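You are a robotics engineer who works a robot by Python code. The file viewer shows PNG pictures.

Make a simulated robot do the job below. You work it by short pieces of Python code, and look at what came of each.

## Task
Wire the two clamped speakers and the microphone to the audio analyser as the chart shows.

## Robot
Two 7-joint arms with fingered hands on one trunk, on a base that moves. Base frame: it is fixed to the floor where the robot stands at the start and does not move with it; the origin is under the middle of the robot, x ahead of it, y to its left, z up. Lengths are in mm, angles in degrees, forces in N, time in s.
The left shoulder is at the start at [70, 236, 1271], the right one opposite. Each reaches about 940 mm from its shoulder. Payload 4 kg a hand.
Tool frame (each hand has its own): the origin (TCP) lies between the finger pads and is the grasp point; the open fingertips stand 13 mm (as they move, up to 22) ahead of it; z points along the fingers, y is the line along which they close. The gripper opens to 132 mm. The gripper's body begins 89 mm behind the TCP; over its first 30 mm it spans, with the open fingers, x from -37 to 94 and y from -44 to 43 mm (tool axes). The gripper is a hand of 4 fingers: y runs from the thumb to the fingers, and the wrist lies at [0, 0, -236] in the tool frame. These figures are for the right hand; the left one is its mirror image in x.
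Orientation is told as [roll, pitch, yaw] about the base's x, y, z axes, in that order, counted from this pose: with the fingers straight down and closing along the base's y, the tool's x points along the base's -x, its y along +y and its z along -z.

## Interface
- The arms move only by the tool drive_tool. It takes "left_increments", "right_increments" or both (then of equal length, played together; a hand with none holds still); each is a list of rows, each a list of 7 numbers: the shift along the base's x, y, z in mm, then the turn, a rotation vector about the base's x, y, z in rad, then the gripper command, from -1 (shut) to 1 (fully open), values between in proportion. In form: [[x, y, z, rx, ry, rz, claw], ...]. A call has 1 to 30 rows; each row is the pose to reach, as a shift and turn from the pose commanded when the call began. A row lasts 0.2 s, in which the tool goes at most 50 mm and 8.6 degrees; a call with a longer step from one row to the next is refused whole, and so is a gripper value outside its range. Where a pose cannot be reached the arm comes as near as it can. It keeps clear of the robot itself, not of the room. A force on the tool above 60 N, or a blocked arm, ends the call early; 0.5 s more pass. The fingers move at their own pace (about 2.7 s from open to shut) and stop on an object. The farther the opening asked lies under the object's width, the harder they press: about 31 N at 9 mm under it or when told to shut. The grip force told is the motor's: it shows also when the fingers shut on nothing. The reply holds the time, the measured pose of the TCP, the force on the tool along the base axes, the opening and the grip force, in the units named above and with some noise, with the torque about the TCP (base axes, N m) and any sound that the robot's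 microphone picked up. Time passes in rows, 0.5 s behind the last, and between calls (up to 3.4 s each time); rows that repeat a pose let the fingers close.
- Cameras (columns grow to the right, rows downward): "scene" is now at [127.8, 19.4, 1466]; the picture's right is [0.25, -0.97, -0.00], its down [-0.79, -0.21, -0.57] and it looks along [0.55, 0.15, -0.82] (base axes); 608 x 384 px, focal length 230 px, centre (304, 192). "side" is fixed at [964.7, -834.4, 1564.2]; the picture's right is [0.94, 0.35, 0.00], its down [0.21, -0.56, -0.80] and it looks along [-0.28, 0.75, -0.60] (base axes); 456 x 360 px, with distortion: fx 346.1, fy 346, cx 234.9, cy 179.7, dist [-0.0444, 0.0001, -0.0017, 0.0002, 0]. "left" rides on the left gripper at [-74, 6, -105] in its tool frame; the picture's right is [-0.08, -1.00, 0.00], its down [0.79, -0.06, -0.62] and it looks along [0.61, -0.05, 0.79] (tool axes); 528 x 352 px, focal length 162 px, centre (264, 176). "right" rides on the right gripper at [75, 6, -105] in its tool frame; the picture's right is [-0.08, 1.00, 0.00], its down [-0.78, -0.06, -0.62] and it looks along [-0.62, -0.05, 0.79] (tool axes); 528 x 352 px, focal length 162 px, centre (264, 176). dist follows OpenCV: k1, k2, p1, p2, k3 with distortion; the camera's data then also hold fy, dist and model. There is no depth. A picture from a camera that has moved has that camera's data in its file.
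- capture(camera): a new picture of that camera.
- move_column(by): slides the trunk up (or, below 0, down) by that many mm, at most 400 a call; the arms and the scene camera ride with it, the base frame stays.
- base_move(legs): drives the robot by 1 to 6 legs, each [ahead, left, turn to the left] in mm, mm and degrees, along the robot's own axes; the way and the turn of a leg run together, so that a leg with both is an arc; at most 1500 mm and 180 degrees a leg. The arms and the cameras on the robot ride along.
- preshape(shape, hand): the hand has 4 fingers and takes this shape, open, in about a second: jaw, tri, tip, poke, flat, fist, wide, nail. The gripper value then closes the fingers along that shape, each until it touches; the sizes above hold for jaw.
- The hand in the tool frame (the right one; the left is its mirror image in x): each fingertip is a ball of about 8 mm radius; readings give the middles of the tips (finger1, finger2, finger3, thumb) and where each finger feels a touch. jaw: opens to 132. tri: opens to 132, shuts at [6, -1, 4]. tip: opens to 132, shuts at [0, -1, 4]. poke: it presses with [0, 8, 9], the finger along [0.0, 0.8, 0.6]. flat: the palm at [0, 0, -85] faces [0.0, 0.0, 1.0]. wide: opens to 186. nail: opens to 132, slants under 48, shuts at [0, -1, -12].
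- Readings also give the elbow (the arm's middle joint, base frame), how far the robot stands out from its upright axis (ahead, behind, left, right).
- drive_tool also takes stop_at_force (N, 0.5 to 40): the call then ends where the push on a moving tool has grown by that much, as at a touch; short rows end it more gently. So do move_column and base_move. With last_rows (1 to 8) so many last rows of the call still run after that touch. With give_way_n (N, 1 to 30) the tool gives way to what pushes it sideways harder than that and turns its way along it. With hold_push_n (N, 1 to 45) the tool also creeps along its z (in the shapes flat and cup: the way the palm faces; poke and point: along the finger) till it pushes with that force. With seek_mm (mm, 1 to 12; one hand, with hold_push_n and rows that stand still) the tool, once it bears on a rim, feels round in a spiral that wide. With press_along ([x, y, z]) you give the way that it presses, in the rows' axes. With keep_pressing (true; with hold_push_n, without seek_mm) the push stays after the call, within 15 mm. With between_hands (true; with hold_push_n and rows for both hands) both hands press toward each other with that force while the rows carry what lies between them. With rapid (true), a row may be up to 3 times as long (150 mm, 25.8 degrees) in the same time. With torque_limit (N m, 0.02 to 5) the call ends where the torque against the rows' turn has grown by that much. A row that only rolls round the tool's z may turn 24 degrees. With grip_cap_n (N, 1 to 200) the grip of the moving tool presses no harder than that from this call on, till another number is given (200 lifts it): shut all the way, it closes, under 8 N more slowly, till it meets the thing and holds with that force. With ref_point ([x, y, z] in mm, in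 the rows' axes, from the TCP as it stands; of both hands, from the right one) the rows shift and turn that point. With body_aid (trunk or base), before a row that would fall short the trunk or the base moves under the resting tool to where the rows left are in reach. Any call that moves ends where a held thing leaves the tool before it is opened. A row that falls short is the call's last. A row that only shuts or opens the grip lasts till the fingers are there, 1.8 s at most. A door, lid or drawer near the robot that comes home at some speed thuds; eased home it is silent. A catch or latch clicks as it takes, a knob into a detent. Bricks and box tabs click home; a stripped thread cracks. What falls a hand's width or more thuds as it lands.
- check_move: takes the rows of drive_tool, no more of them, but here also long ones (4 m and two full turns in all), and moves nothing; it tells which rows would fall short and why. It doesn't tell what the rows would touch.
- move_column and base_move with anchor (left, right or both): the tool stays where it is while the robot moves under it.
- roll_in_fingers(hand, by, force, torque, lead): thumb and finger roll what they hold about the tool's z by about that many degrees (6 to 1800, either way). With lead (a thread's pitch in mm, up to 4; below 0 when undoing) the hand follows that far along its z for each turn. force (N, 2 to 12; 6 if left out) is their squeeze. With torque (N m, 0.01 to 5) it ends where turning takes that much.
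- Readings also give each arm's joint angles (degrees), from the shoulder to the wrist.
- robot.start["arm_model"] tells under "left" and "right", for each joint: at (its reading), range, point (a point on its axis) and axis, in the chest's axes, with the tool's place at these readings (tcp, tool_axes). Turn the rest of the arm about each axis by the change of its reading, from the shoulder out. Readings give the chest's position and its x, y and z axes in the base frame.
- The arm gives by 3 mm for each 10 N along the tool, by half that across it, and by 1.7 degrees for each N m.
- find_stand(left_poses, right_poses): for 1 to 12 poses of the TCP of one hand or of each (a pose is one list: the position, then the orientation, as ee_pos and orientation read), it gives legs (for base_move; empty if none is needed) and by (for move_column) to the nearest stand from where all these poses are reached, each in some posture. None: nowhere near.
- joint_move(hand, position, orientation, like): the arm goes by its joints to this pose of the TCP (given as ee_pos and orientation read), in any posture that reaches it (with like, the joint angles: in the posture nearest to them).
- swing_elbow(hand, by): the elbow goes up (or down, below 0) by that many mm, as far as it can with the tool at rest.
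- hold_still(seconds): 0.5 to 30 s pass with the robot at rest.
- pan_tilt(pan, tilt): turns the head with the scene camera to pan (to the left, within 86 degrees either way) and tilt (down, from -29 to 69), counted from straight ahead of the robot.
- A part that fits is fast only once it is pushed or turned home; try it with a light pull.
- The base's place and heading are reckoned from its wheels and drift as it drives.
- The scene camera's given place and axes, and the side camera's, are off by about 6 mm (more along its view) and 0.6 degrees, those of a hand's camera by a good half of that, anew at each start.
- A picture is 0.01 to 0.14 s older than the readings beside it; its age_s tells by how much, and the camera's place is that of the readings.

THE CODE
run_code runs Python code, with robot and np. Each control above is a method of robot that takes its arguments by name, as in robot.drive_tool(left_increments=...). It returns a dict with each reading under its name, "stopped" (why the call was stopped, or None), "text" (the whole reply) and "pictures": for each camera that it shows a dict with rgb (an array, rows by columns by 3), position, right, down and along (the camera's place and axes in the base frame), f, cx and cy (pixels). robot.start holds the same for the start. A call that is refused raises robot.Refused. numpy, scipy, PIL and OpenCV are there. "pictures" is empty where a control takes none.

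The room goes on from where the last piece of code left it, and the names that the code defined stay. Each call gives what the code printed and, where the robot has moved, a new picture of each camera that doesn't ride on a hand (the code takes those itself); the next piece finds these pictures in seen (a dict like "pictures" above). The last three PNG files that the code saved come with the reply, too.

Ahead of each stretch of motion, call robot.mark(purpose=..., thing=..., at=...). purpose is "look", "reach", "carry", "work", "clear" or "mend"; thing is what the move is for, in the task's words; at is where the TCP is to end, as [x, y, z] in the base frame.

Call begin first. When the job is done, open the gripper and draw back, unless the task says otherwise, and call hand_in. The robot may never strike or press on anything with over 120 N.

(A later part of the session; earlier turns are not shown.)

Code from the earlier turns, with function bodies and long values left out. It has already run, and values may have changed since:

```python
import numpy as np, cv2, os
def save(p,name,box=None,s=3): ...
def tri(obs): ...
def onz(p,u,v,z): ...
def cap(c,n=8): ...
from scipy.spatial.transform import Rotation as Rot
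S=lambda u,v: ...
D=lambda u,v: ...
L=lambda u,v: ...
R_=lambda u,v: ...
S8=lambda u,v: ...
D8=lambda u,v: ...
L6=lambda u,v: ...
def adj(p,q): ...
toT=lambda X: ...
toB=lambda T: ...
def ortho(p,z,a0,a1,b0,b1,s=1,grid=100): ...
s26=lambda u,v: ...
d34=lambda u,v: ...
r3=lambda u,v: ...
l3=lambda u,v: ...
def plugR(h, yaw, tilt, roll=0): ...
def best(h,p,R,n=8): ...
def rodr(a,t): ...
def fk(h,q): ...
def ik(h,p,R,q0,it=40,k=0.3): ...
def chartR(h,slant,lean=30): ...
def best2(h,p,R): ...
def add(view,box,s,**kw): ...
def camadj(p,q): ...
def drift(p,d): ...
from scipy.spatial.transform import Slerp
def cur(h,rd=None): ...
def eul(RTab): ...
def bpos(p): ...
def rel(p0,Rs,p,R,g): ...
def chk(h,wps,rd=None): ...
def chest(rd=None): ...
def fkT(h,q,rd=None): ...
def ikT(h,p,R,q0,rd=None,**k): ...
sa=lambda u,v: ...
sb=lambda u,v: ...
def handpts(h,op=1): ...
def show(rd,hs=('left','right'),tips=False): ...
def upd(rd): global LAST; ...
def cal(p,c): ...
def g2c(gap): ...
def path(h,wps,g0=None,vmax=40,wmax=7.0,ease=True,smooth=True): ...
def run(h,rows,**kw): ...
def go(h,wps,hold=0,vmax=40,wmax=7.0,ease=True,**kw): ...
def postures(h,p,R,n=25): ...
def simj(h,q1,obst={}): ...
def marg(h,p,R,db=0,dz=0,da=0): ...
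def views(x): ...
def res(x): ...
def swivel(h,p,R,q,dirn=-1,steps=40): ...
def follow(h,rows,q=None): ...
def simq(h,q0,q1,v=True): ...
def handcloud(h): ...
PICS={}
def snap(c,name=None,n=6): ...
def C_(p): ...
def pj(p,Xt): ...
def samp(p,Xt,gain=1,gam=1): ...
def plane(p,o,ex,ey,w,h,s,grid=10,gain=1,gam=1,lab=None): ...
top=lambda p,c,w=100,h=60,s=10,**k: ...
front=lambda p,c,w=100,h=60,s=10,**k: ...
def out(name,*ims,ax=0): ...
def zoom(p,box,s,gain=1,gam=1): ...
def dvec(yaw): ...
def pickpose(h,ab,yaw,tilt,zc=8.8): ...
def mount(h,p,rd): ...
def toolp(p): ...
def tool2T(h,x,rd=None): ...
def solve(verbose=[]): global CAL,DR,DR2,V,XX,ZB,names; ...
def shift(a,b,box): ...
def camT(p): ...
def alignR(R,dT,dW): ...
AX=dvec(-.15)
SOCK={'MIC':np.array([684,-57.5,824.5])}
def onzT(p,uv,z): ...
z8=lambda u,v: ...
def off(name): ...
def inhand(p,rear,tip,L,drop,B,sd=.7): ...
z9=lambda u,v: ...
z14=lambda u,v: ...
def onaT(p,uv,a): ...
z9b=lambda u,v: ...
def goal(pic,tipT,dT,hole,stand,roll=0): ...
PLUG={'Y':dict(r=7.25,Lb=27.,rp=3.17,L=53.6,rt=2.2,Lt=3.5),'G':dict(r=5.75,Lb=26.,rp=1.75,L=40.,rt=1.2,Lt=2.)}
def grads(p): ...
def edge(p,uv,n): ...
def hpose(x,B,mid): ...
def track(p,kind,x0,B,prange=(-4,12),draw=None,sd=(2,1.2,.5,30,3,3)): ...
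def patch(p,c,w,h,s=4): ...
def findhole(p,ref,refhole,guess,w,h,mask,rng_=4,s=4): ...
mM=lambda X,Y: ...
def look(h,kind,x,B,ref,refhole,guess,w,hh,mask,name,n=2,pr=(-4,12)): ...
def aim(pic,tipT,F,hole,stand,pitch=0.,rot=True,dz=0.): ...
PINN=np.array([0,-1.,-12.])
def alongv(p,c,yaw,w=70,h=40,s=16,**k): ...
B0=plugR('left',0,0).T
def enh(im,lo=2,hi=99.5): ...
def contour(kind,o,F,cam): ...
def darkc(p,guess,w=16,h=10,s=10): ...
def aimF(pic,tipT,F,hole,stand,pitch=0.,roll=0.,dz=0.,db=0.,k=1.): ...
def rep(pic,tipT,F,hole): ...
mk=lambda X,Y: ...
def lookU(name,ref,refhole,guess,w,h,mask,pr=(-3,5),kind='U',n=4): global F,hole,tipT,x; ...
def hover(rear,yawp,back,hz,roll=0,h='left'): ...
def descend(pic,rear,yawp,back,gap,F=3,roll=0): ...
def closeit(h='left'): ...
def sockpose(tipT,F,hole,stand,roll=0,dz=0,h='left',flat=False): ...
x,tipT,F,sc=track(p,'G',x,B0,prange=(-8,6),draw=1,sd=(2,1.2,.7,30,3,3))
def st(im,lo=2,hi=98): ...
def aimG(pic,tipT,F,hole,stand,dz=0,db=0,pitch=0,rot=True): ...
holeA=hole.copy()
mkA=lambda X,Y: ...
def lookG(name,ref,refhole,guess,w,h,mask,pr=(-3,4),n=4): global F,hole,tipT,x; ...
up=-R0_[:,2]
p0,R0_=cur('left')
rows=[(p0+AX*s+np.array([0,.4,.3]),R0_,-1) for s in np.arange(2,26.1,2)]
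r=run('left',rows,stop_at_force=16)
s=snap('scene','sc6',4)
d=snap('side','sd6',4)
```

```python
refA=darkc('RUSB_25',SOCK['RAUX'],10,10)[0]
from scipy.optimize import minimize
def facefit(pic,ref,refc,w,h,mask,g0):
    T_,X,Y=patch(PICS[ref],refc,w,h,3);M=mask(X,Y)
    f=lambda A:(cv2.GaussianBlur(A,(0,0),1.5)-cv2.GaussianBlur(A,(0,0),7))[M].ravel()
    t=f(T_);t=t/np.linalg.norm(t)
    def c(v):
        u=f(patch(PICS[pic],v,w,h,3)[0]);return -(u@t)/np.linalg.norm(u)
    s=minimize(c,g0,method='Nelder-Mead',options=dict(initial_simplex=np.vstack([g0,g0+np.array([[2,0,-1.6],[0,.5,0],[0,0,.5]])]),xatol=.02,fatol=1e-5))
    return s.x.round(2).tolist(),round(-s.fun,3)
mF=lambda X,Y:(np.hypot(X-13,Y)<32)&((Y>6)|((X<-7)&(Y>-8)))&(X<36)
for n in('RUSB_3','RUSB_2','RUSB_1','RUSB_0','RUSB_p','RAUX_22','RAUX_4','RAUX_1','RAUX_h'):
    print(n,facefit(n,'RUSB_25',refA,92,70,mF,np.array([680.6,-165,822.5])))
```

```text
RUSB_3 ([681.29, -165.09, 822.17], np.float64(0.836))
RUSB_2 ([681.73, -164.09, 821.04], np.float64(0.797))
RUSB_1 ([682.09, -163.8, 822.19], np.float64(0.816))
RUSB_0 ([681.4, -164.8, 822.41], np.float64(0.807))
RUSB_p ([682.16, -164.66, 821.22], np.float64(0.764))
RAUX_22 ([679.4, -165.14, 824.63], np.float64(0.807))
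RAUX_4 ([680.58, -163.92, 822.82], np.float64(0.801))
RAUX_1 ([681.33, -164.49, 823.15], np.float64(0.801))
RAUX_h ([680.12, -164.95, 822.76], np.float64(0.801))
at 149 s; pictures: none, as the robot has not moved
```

```python
p0,R0_=cur('left');up=-R0_[:,2];rt=R0_[:,1];print(up,rt)
D=up*3.8+rt*1.7
rows=[(p0+D*.5,R0_,-1),(p0+D,R0_,-1)]+[(p0+D+AX*s,R0_,-1) for s in np.arange(1.5,19.6,2)]
r=run('left',rows,stop_at_force=9);show(r,['left'],True)
p=snap('left','RAUX_i',3);print(toolp(p)[0],facefit('RAUX_i','RUSB_25',refA,92,70,mF,np.array([680.6,-165,822.5])))
out('z.png',*[zoom(PICS[n],(232,148,298,232),13,gam=.6) for n in('RAUX_h','RAUX_i')],ax=1)
```

```text
[0.  0.5 0.9] [-0.  -0.9  0.5]
left t 151.2 pos [ 641.5 -168.8  815.4] F [-2.1 -1.4  0. ] M [-0.02, 0.08, -0.02] gap 0.1 ff 22.1 q [25, 44, -38, 60, -70, -6, -11]
  tips [[-22.4, 78.2, 3.9], [-0.3, 6.2, -9.7], [22.2, 78.0, 2.7], [0.2, -9.7, -11.8]]
  >> stopped in row 9 (left hand): the force on the tool changed by as much as was asked; the commanded pose now lies on the row's line, as far along as the tool got | left_touch: [-, [3.6, 1.0, -4.7], -, [3.0, -3.8, -5.6]] | left joints allow a turn about the tool's z of: [210.0, -200.0] | stopped in row 9 (left hand): the force on the tool changed by as much as was asked; the commanded pose now lies on the row's line, as far along as the tool got
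[ 639.7 -169.   817.4] ([679.28, -165.12, 823.57], np.float64(0.815))
at 151 s; pictures: scene, side, z.png
```

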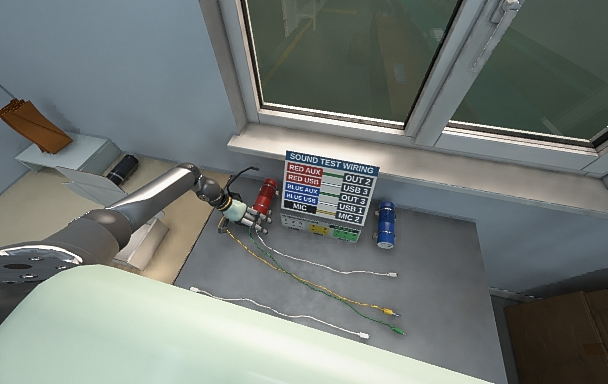

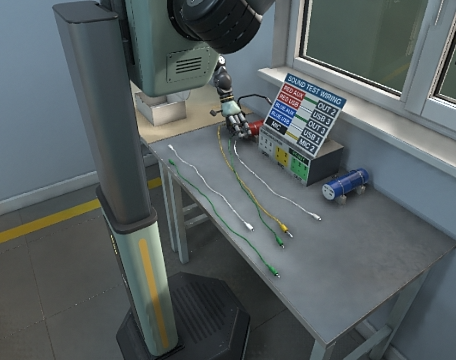

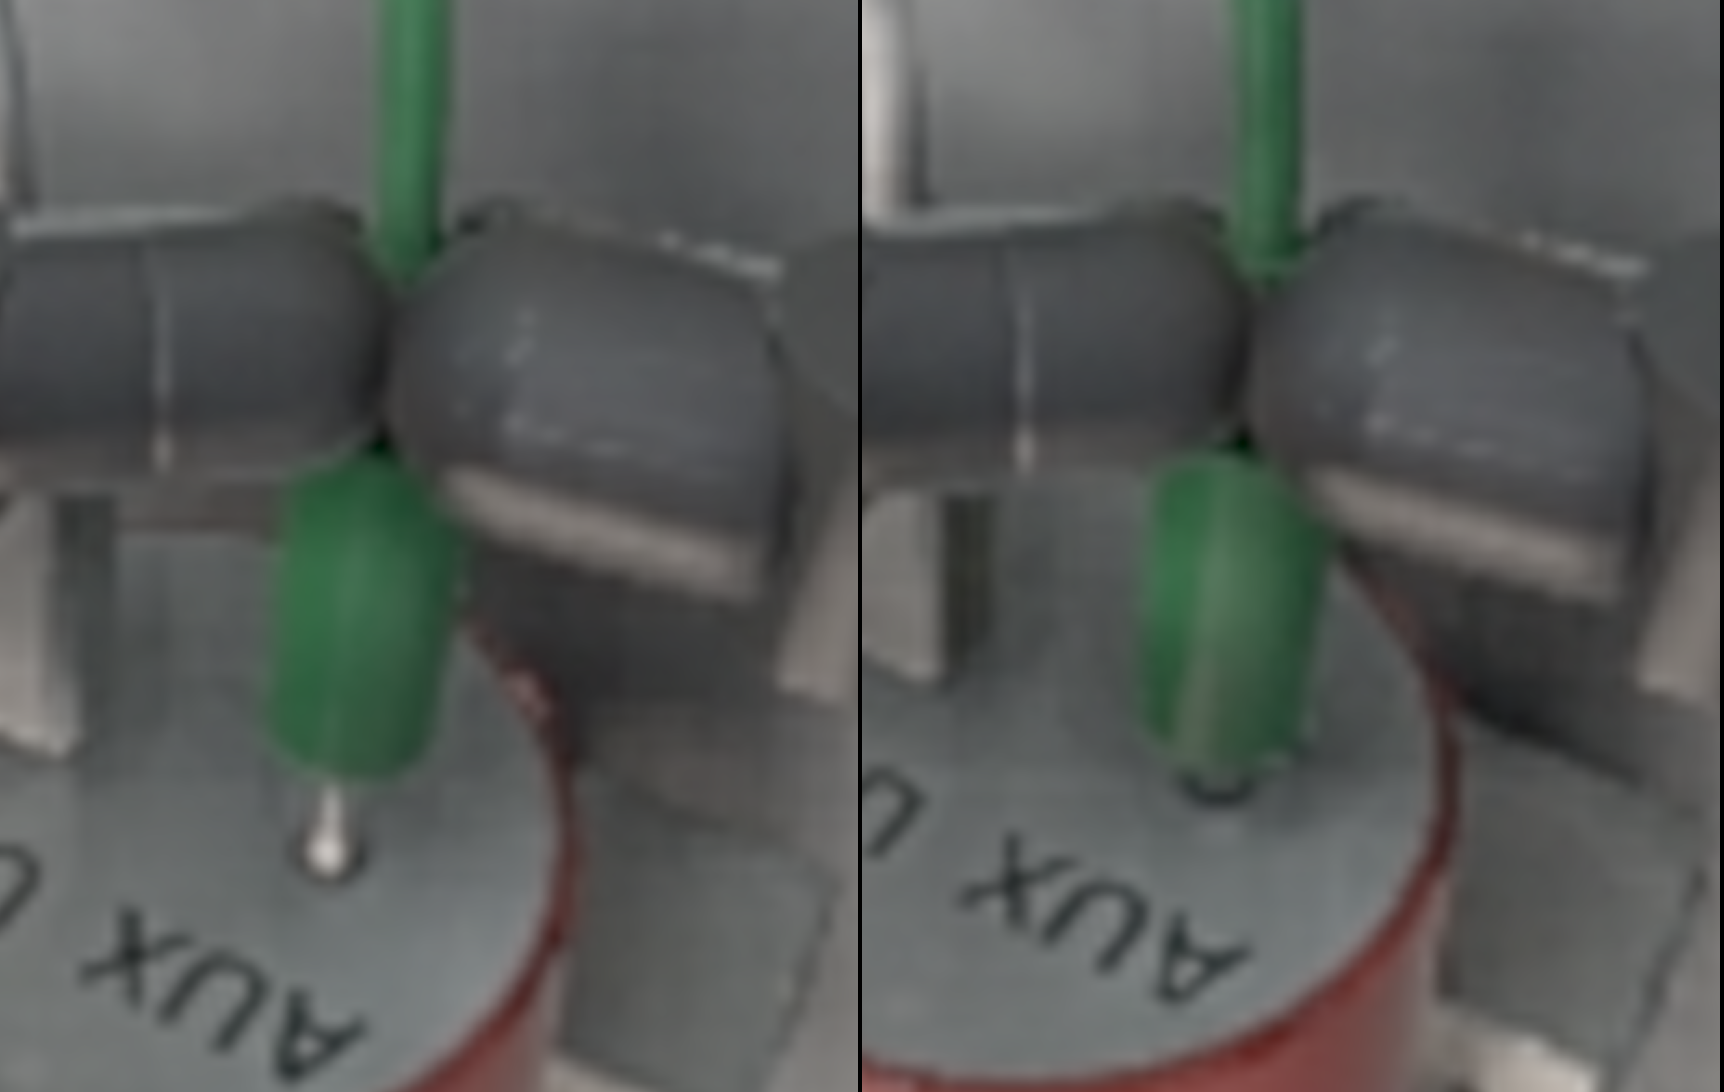

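```python
p0,R0_=cur('left')
rows=[(p0+AX*s+up*.3,R0_,-1) for s in np.arange(2,22.1,2)]
r=run('left',rows,stop_at_force=17);show(r,['left'],True)
p=snap('left','RAUX_j',3);print(toolp(p)[0],facefit('RAUX_j','RUSB_25',refA,92,70,mF,np.array([680.6,-165,822.5])))
out('z.png',*[zoom(PICS[n],(232,148,298,232),13,gam=.6) for n in('RAUX_i','RAUX_j')],ax=1)
```

```text
left t 153.2 pos [ 643.9 -169.   814.6] F [-6.5 -0.8  1.4] M [0.02, -0.01, 0.0] gap 0.1 ff 21.4 q [26, 43, -38, 59, -70, -6, -12]
  tips [[-22.4, 78.2, 3.9], [-0.3, 6.2, -9.7], [22.2, 78.0, 2.7], [0.2, -9.7, -11.8]]
  >> stopped in row 8 (left hand): the force on the tool changed by as much as was asked; the commanded pose now lies on the row's line, as far along as the tool got | left_touch: [-, [3.3, 0.3, -5.0], -, [3.0, -3.3, -6.3]] | left joints allow a turn about the tool's z of: [210.0, -200.0] | stopped in row 8 (left hand): the force on the tool changed by as much as was asked; the commanded pose now lies on the row's line, as far along as the tool got
[ 640.5 -167.6  816.3] ([679.53, -164.43, 823.28], np.float64(0.782))
at 153 s; pictures: scene, side, z.png
```

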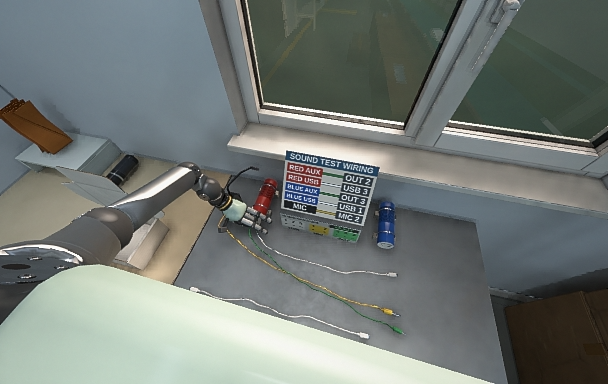

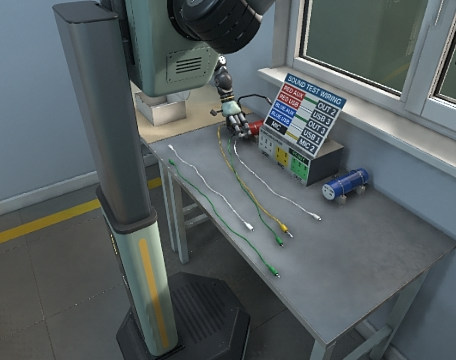

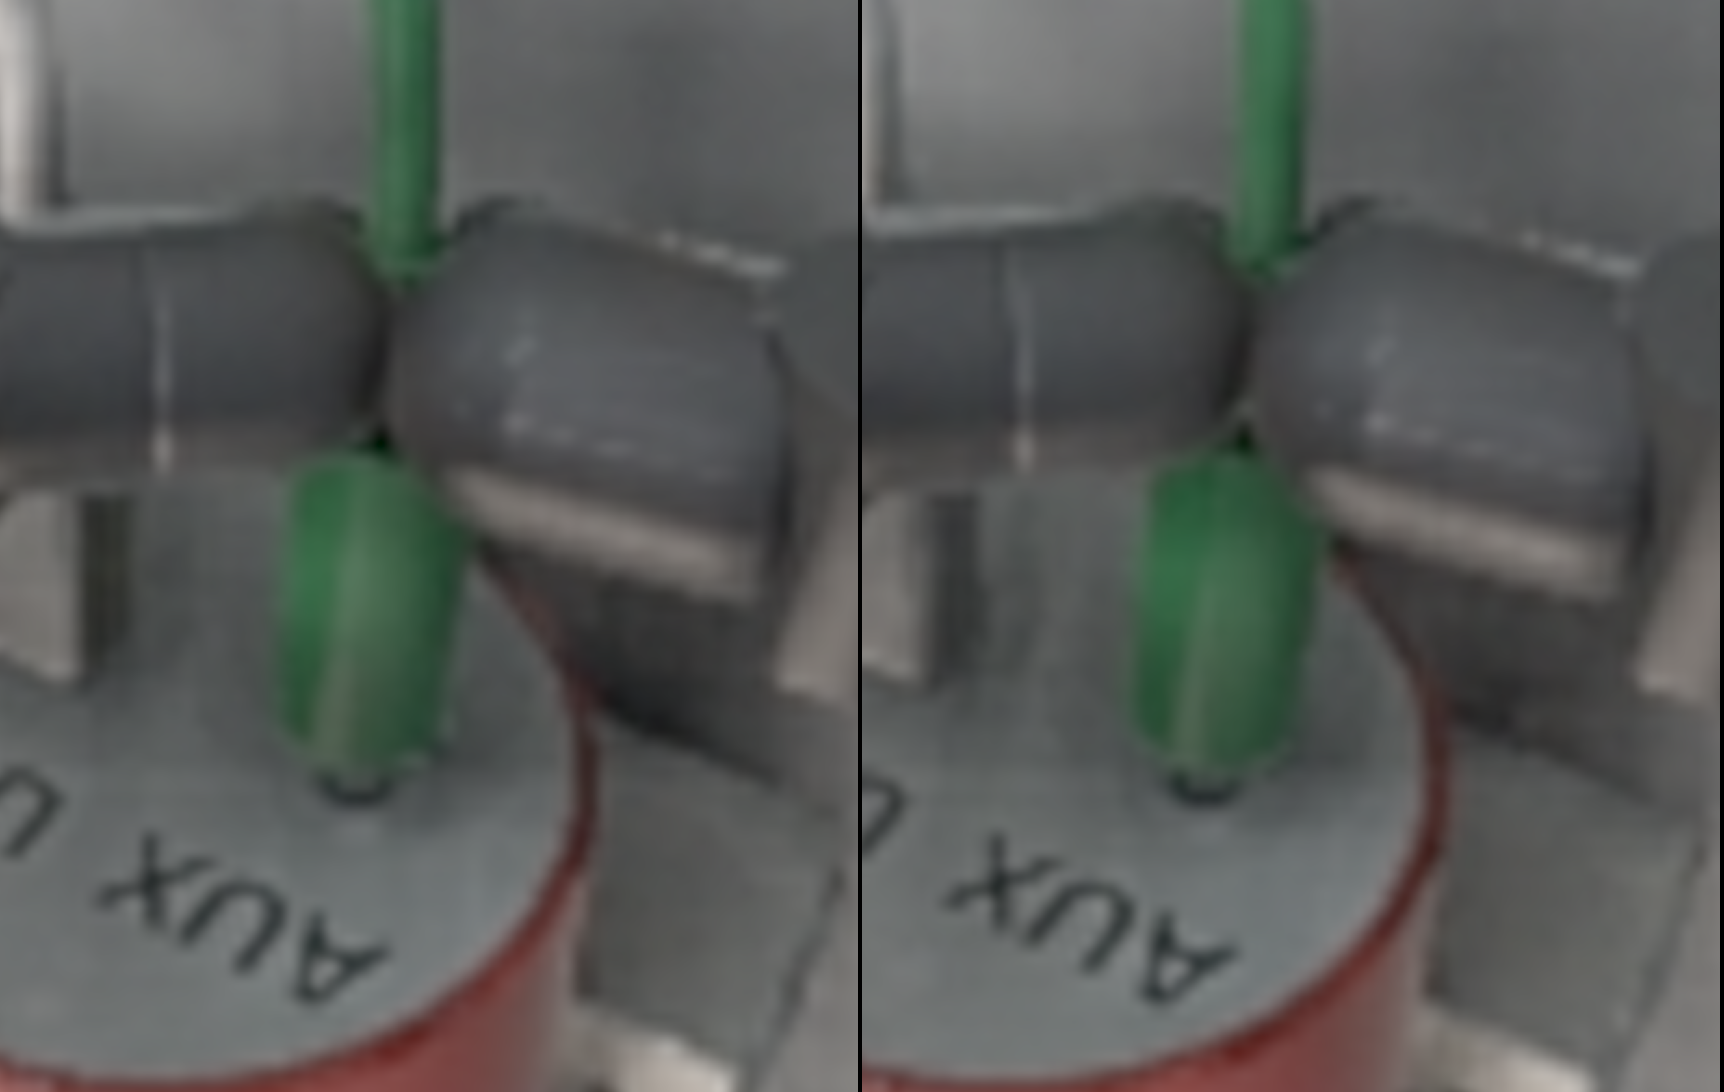

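```python
p0,R0_=cur('left');D=np.array([0,-1.6,2.2]);dirp=AX+np.array([0,-.07,.14])
rows=[(p0-AX*3+D*.6,R0_,-1),(p0-AX*3+D,R0_,-1)]+[(p0-AX*3+D+dirp*s,R0_,-1) for s in np.arange(2,24.1,2)]
r=run('left',rows[:2]);show(r,['left'])
p1,R1=cur('left')
r=run('left',[(p1+dirp*s,R1,-1) for s in np.arange(2,24.1,2)],stop_at_force=18);show(r,['left'],True)
def pinchoff(name,ref='RUSB_25',refc=None,mask=None,g0=[680.6,-165,822.5],w=92,h=70,bt=(0,-1.8,-6.5)):
    p=PICS[name];pt,Rt=toolp(p);hh,c=facefit(name,ref,refA if refc is None else refc,w,h,mask or mF,np.array(g0,float));print('face',hh,c,'pinch-hole',(pt+Rt@np.array(bt)-hh).round(1).tolist())
p=snap('left','RAUX_k',3);pinchoff('RAUX_k')
out('z.png',*[zoom(PICS[n],(232,148,298,232),13,gam=.6) for n in('RAUX_j','RAUX_k')],ax=1)
```

```text
left t 153.9 pos [ 642.4 -170.6  818.9] F [ 1.4 -0.2 -3.1] M [-0.03, 0.16, -0.03] gap 0.1 ff 21.8 q [24, 44, -37, 61, -69, -6, -10]
  >> None | left_touch: [-, [3.2, 0.9, -5.1], -, [3.1, -3.7, -5.3]] | left joints allow a turn about the tool's z of: [210.0, -190.0]
left t 156.7 pos [ 648.8 -170.4  817.6] F [-2.7  0.8 -2.5] M [-0.0, 0.05, -0.04] gap 0.1 ff 21.9 q [27, 43, -39, 58, -70, -6, -11]
  tips [[-22.4, 78.2, 3.9], [-0.3, 6.2, -9.7], [22.2, 78.0, 2.7], [0.2, -9.7, -11.8]]
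  >> stopped in row 11 (left hand): the force on the tool changed by as much as was asked; the commanded pose now lies on the row's line, as far along as the tool got | left_touch: [-, [2.9, 1.0, -5.7], -, [3.7, -4.3, -5.5]] | left joints allow a turn about the tool's z of: [210.0, -200.0] | heard: snap | stopped in row 11 (left hand): the force on the tool changed by as much as was asked; the commanded pose now lies on the row's line, as far along as the tool got
face [680.07, -163.8, 824.31] 0.794 pinch-hole [-32.7, -0.3, 1.7]
at 157 s; pictures: scene, side, z.png
```

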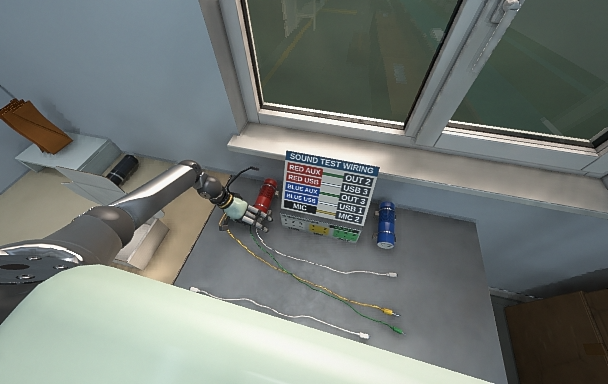

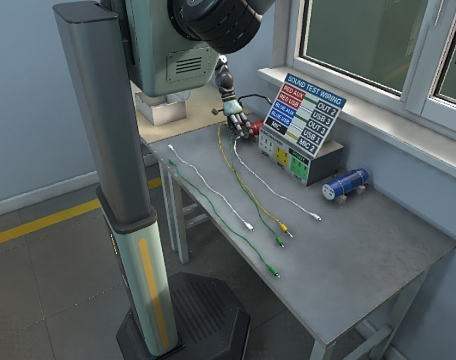

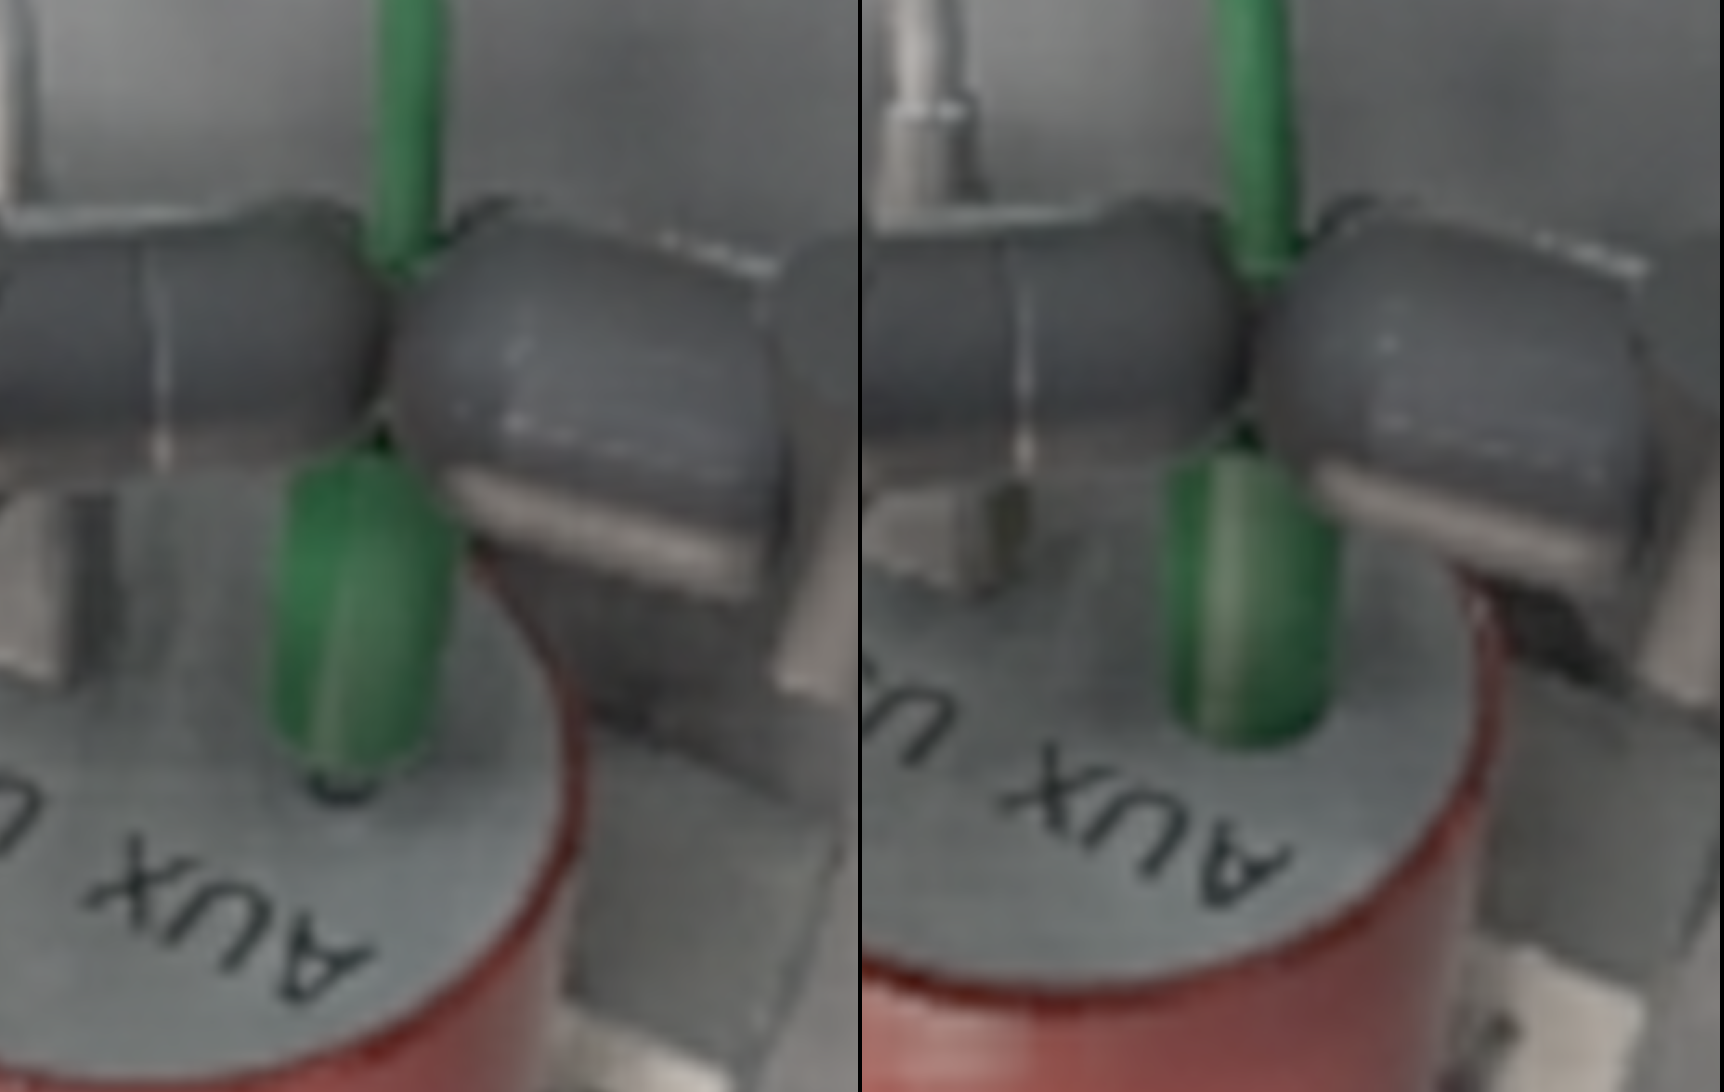

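```python
p0,R0_=cur('left')
r=run('left',[(p0-AX*s+[0,.3,-1.3],R0_,-1) for s in (2,3.5,3.5)]);show(r,['left'])
p=snap('left','RAUX_p',3);pinchoff('RAUX_p')
d=snap('side','sd7',4);s=snap('scene','sc7',4)
out('z.png',zoom(p,(232,148,298,232),9,gam=.6),top(C_(d),[381,-60,784],80,60,9),top(C_(s),[381,-60,784],80,60,9),ax=1)
p0,R0_=cur('left');g=g2c(17);up=-R0_[:,2]
Ph,Rh=hover([381,-65,0],90,7.5,40)
Rm=Slerp([0,1],Rot.from_matrix([R0_,Rh]))([.12]).as_matrix()
wps=[(p0+up*32+[-4,0,0],R0_,g),(p0+up*50+[-60,0,10],Rm[0],g),(Ph+[20,0,25],Rh,g),(Ph,Rh,g)]
rows=path('left',wps,vmax=36);q,e,m=follow('left',rows);print(len(rows),q,e,m,fkT('left',q)[2][3])
print(chk('left',[(w[0],w[1]) for w in wps]))
```

```text
left t 157.4 pos [ 648.7 -170.6  817.7] F [ 2.9  1.8 -1.8] M [-0.04, 0.07, -0.01] gap 0.1 ff 22.0 q [26, 44, -38, 60, -70, -6, -11]
  >> None | left_touch: [-, [3.2, 1.3, -5.3], -, [3.5, -4.4, -5.1]] | left joints allow a turn about the tool's z of: [210.0, -200.0]
face [680.51, -164.68, 822.49] 0.79 pinch-hole [-32.7, -0.5, 1.8]
17 [-37.4  60.4  -9.9 108.2 -45.9 -36.7  86.2] 2.925699517070486e-13 28.61845266372424 [ 172.1   51.9 1283. ]
every row is in reach
left fingertips at the last pose, as now bent (base frame): [[353.0, 307.0, 806.0], [291.0, 264.0, 820.0], [317.0, 335.0, 807.0], [282.0, 251.0, 822.0]]
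at 157 s; pictures: scene, side
```

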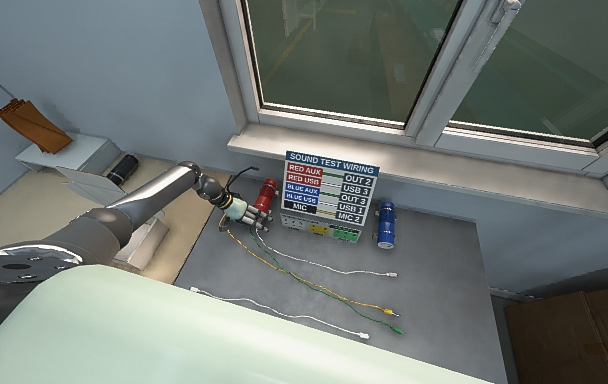

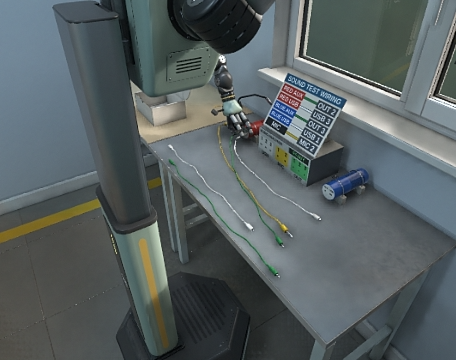

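```python
def release(gap=15,fw=1.5,thing=''):
    p0,R0_=cur('left');g=g2c(gap)
    robot.mark(purpose='clear',thing=thing,at=bpos(p0-R0_[:,2]*32))
    r=run('left',[(p0+AX*fw,R0_,g)]*3);show(r,['left'],True)
    return r
r=release(15,1.5,'green plug in the red speaker')
if r['left_finger_gap']>10:
    p0,R0_=cur('left');g=g2c(17);g0=g2c(15)
    wps=[(p0+up*32+[-4,0,0],R0_,g0),(p0+up*50+[-60,0,10],Rm[0],g0),(Ph+[20,0,25],Rh,g0),(Ph,Rh,g0)]
    robot.mark(purpose='reach',thing='second white cable, left plug',at=bpos(Ph))
    r=go('left',wps,vmax=36,hold=1);show(r,['left'],True)
    p=snap('left','W1a_h',4)
    out('z.png',alongv(C_(p),[381,-65,783.7],90,80,40,14));save(p,'l.png',s=2)
```

```text
left t 158.4 pos [ 648.6 -171.8  818.5] F [ 0.4 -0.1 -0.8] M [-0.02, -0.01, -0.01] gap 14.1 ff 0.1 q [26, 43, -38, 59, -70, -5, -11]
  tips [[-23.0, 101.5, -12.4], [0.2, 16.4, -10.9], [22.9, 101.5, -11.2], [-0.4, -18.8, -12.7]]
  >> None | left_mean force: [0.19, 0.62, -0.33] | right_mean force: [0.21, 0.04, 0.09] | left joints allow a turn about the tool's z of: [210.0, -200.0]
left t 162.2 pos [381.3 -69.7 809. ] F [-0.6 -0.1 -0.7] M [0.0, -0.02, 0.03] gap 15.2 ff 0.1 q [-38, 61, -10, 108, -46, -36, 86]
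  tips [[-23.0, 101.5, -12.4], [0.5, 16.3, -9.9], [23.2, 102.9, -13.0], [-0.4, -17.7, -11.4]]
  >> None | left joints allow a turn about the tool's z of: [270.0, -160.0]
at 162 s; pictures: scene, side, z.png, l.png
```

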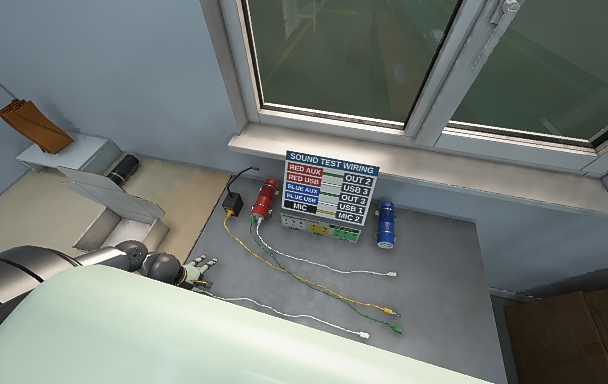

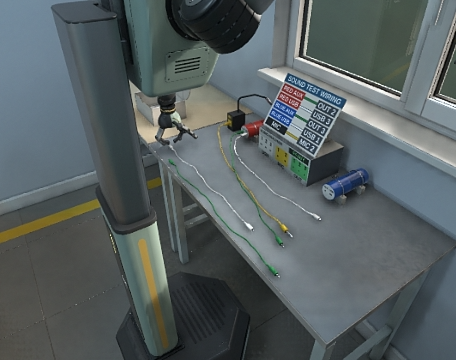

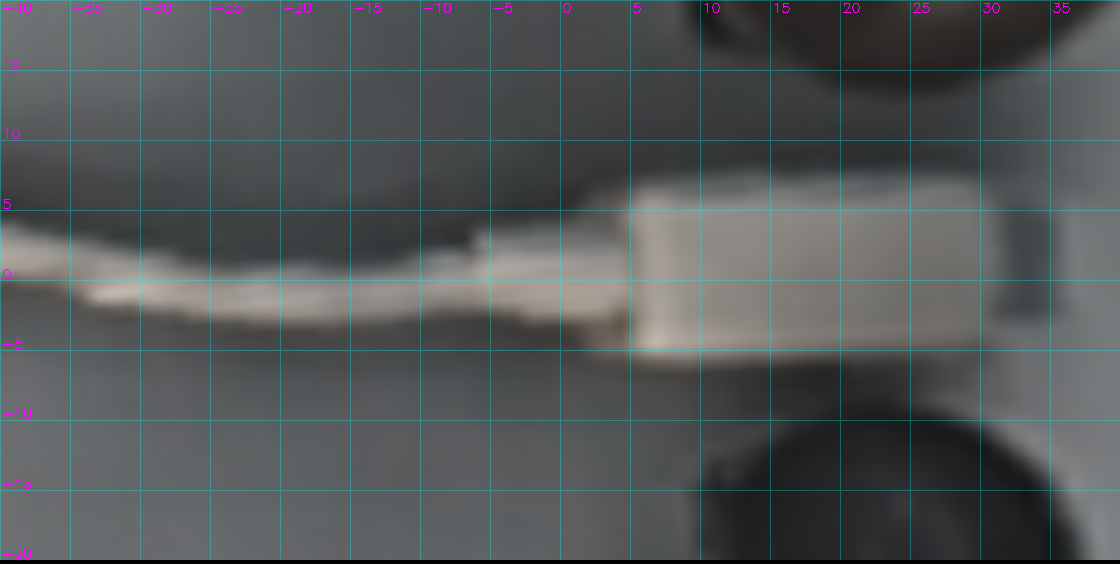

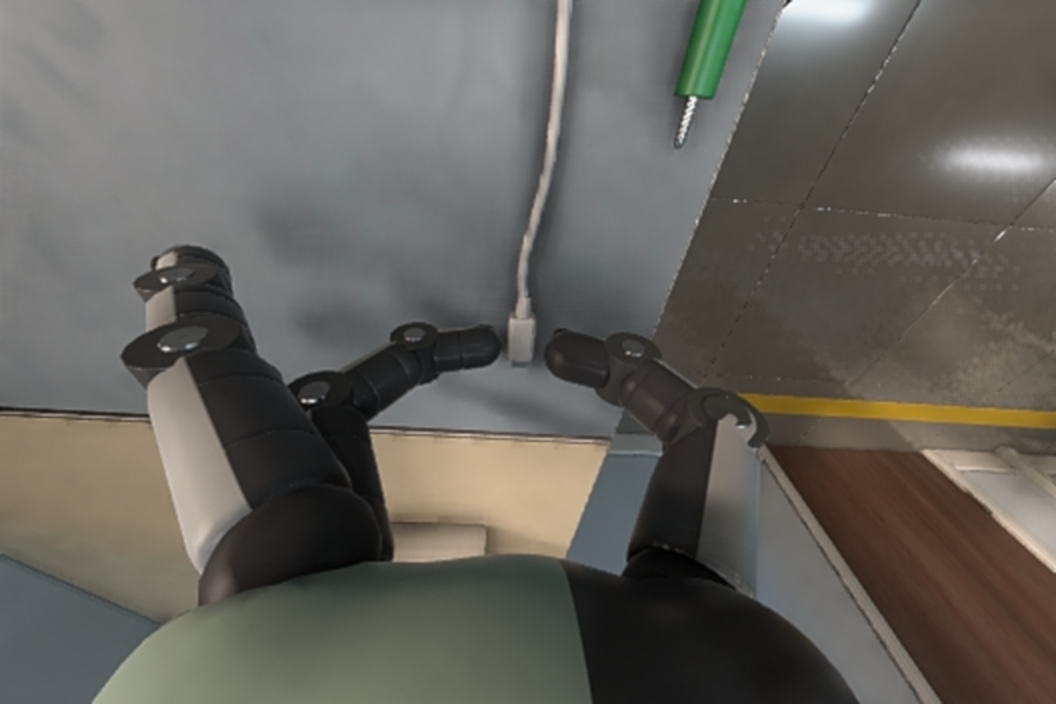

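```python
r=descend('W1a_h',[380.4,-61.5,0],91.4,7.5,15)
p=snap('left','W1a_0',3);pt,Rt=toolp(p);print(pt+Rt@PINN)
out('z.png',alongv(C_(p),[380.4,-61.5,783.7],91.4,80,30,14),alongv(C_('W1a_h'),[332,-155,786.2],90,70,24,16),alongv(C_(p),[332,-155,786.2],90,70,24,16))
```

```text
left t 165.0 pos [382.  -71.4 777.9] F [ 0.9 -0.1  0.7] M [0.0, -0.02, 0.0] gap 14.9 ff 0.1 q [-33, 56, -13, 102, -43, -37, 82]
  tips [[-23.0, 101.5, -12.4], [0.4, 14.7, -11.5], [23.2, 102.9, -13.0], [-0.1, -17.9, -12.4]]
  >> stopped in row 5 (left hand): the force on the tool changed by as much as was asked; the commanded pose now lies on the row's line, as far along as the tool got | left_touch: [-, [-0.4, 14.5, -2.9], -, -] | left joints allow a turn about the tool's z of: [270.0, -180.0] | stopped in row 5 (left hand): the force on the tool changed by as much as was asked; the commanded pose now lies on the row's line, as far along as the tool got
[381.4 -69.8 790.8]
at 165 s; pictures: scene, side, z.png
```

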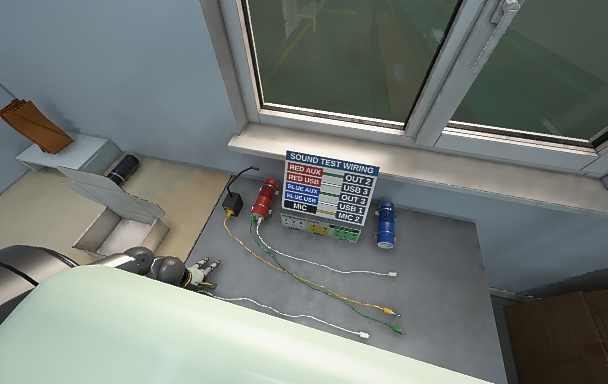

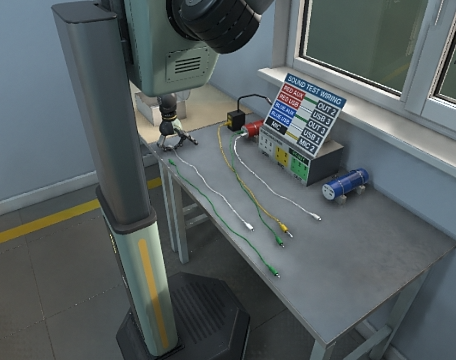

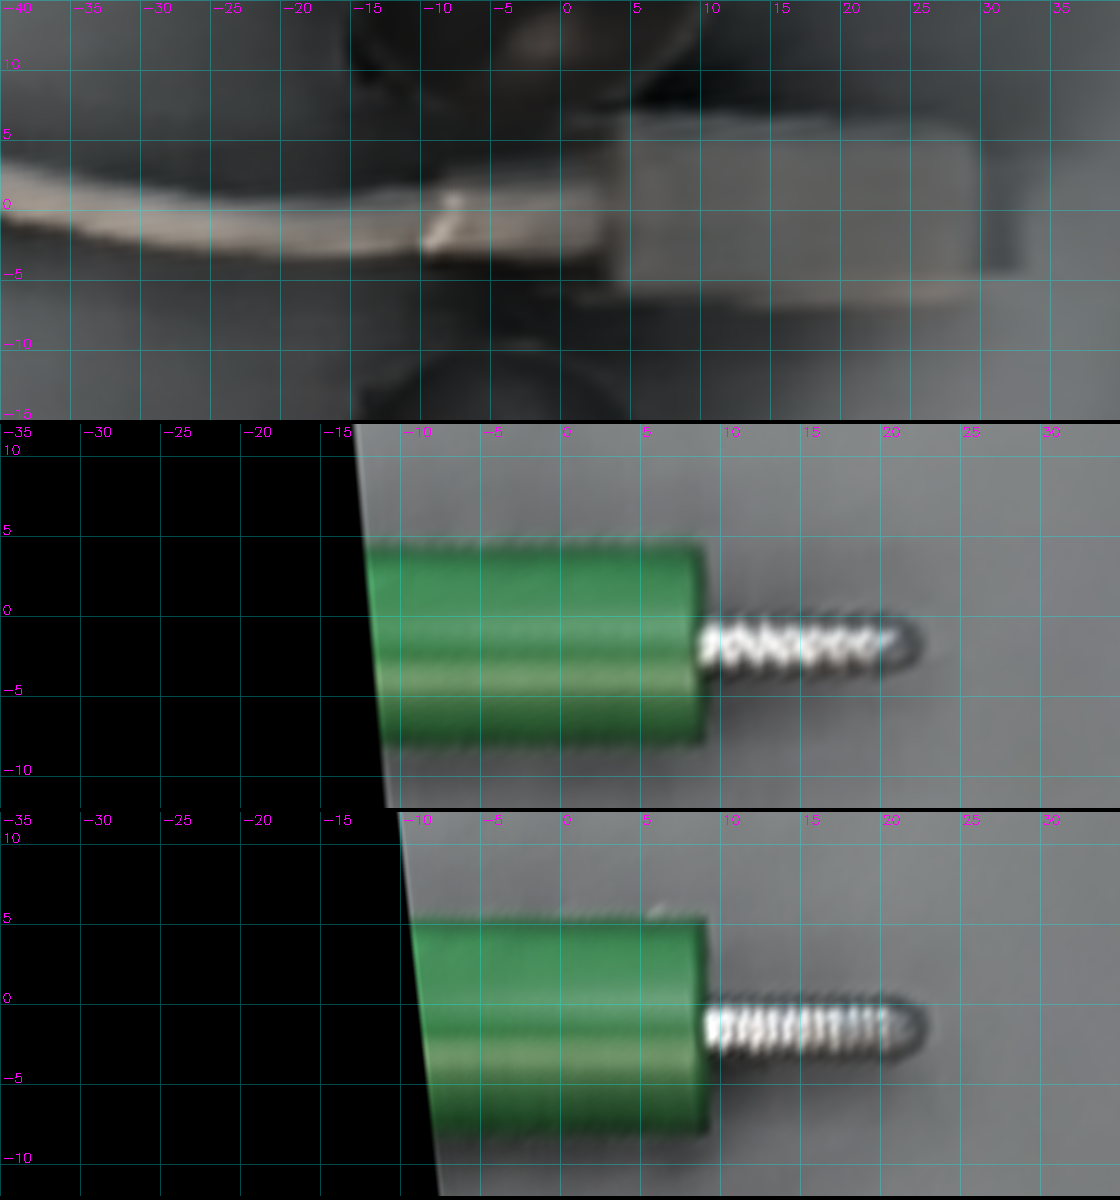

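```python
p0,R0_=cur('left')
r=run('left',[(p0+dvec(91.4)*2.6+[0,0,.6],R0_,g2c(15))]);show(r,['left'])
r=closeit()
p=snap('left','W1a_c',3)
out('z.png',alongv(C_(p),[380.4,-61.5,783.7],91.4,80,30,14),zoom(p,(200,140,330,225),8.6,gam=.6));print(toolp(p)[0])
```

```text
left t 165.4 pos [382.3 -67.7 778.3] F [-0.6  0.  -0.9] M [-0.03, -0.05, 0.01] gap 14.9 ff 0.1 q [-34, 57, -13, 102, -43, -36, 82]
  >> None | left joints allow a turn about the tool's z of: [270.0, -180.0]
left t 167.6 pos [386.4 -68.1 778.9] F [3.5 0.7 5.2] M [0.04, -0.52, 0.03] gap 2.2 ff 7.3 q [-34, 57, -13, 102, -41, -36, 81]
  tips [[-23.1, 96.8, -6.6], [-0.9, 6.8, -12.0], [22.6, 94.6, -6.2], [0.0, -11.0, -13.6]]
  >> None | left_mean force: [1.43, 2.33, 5.15] | left_touch: [[-23.5, 95.1, 0.1], [2.8, 1.2, -6.7], [22.9, 94.9, 0.3], [1.3, -5.1, -7.5]] | right_mean force: [0.04, -0.18, -0.11] | left joints allow a turn about the tool's z of: [270.0, -180.0]
left t 168.3 pos [386.  -68.2 778.8] F [ 4.4 -0.3  6.1] M [0.03, -0.6, 0.0] gap 0.6 ff 15.4 q [-34, 57, -13, 102, -41, -36, 81]
  tips [[-23.1, 96.8, -6.6], [0.3, 6.7, -10.6], [22.6, 94.6, -6.2], [0.5, -9.1, -14.0]]
  >> None | left_mean force: [2.39, 2.86, 5.44] | left_touch: [[-22.8, 95.1, -0.4], [2.9, 0.5, -6.2], [22.6, 95.0, 0.3], [3.2, -4.4, -7.3]] | right_mean force: [-0.14, 0.02, 0.09] | left joints allow a turn about the tool's z of: [270.0, -180.0]
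[385.7 -67.4 779.2]
at 168 s; pictures: scene, side, z.png
```

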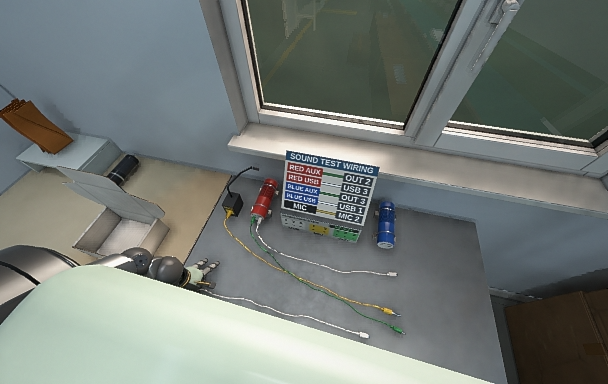

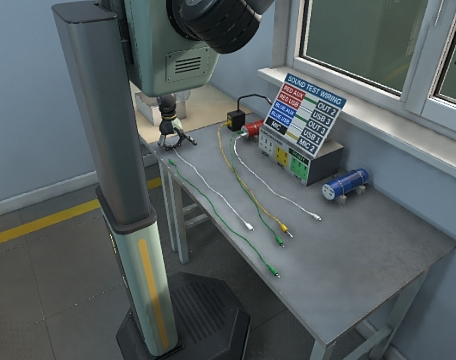

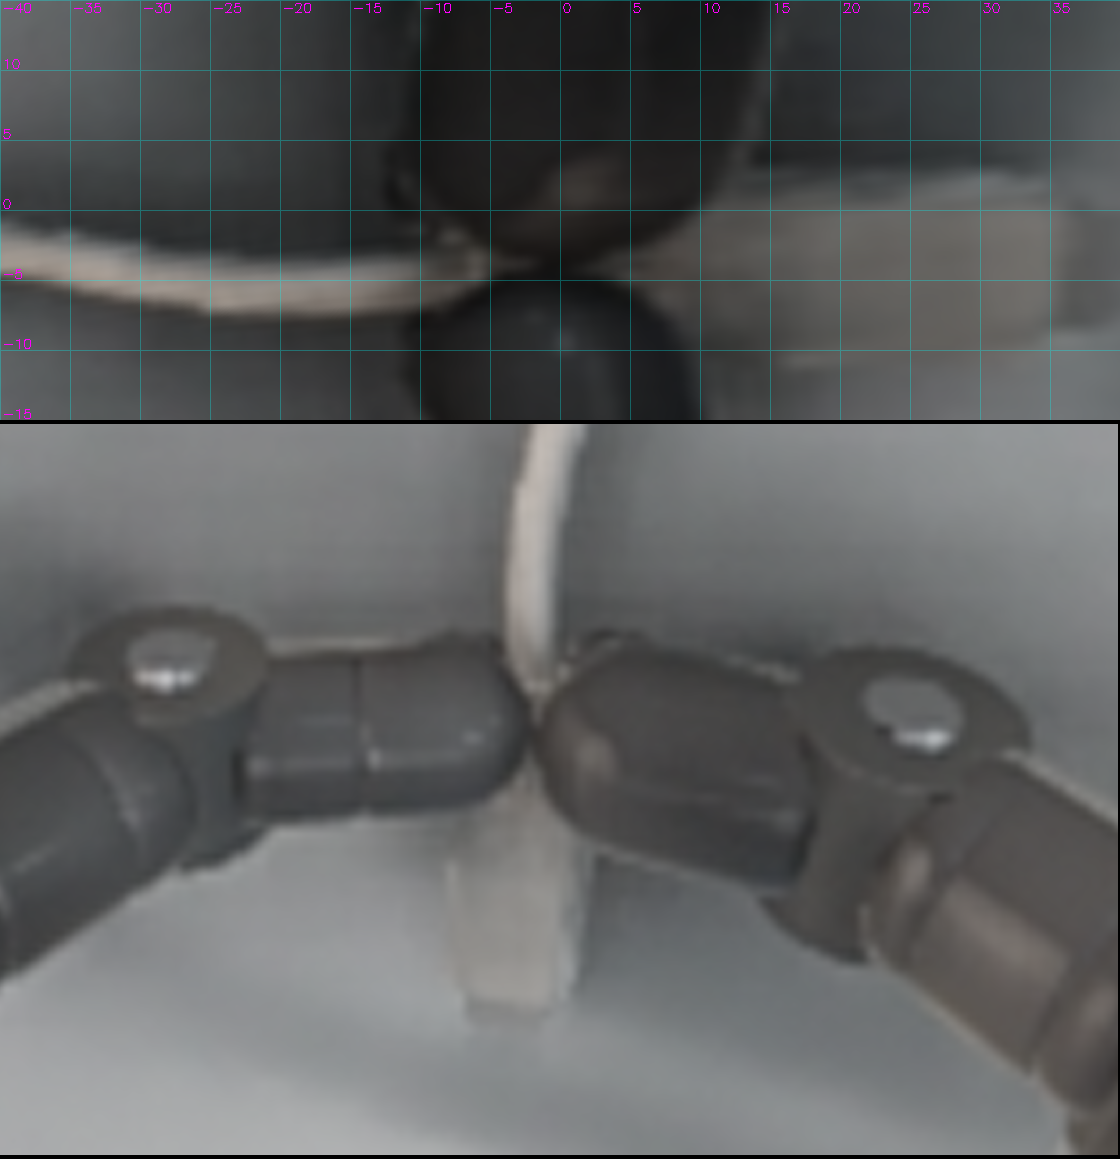

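```python
def liftit(name,kind,x0,thing,at,pr=(-8,10)):
    global x,tipT,F
    p0,R0_=cur('left')
    robot.mark(purpose='carry',thing=thing,at=bpos(np.array(at,float)))
    r=run('left',[(p0+[0,0,z],R0_,-1) for z in(2,6,13,22,32,41,46)],grip_cap_n=22);show(r,['left'],True)
    p=snap('left',name,4)
    x,tipT,F,sc=track(p,kind,x0,B0,prange=pr,draw=1,sd=(2,1.2,.5,30,3,4));print(x,sc,tipT)
    out('z.png',p['ov'],zoom(p,(232,148,298,232),13,gam=.6),ax=1)
liftit('W1a_l','U',[-9,0,4.8,0,0,5],'white USB plug to analyser USB 1',[615,-298,818])
out('z2.png',alongv(C_('W1a_l'),[332,-160,786.2],90,80,24,16))
```

```text
left t 170.0 pos [384.9 -67.6 822.2] F [-0.3  0.6 -0.5] M [0.01, -0.0, 0.0] gap 0.0 ff 9.2 q [-39, 62, -8, 110, -48, -36, 90]
  tips [[-23.2, 80.1, 3.7], [-0.3, 6.7, -9.9], [23.2, 80.4, 2.8], [-0.1, -9.8, -12.4]]
  >> None | left_touch: [-, [1.9, 1.2, -5.2], -, [2.0, -3.8, -6.1]] | left joints allow a turn about the tool's z of: [270.0, -120.0]
[-8.  -1.1  4.8  5.3 -0.6  3.8] 4.085488884155102 [ 38.8  -0.  -10.8]
at 170 s; pictures: scene, side, z.png, z2.png
```

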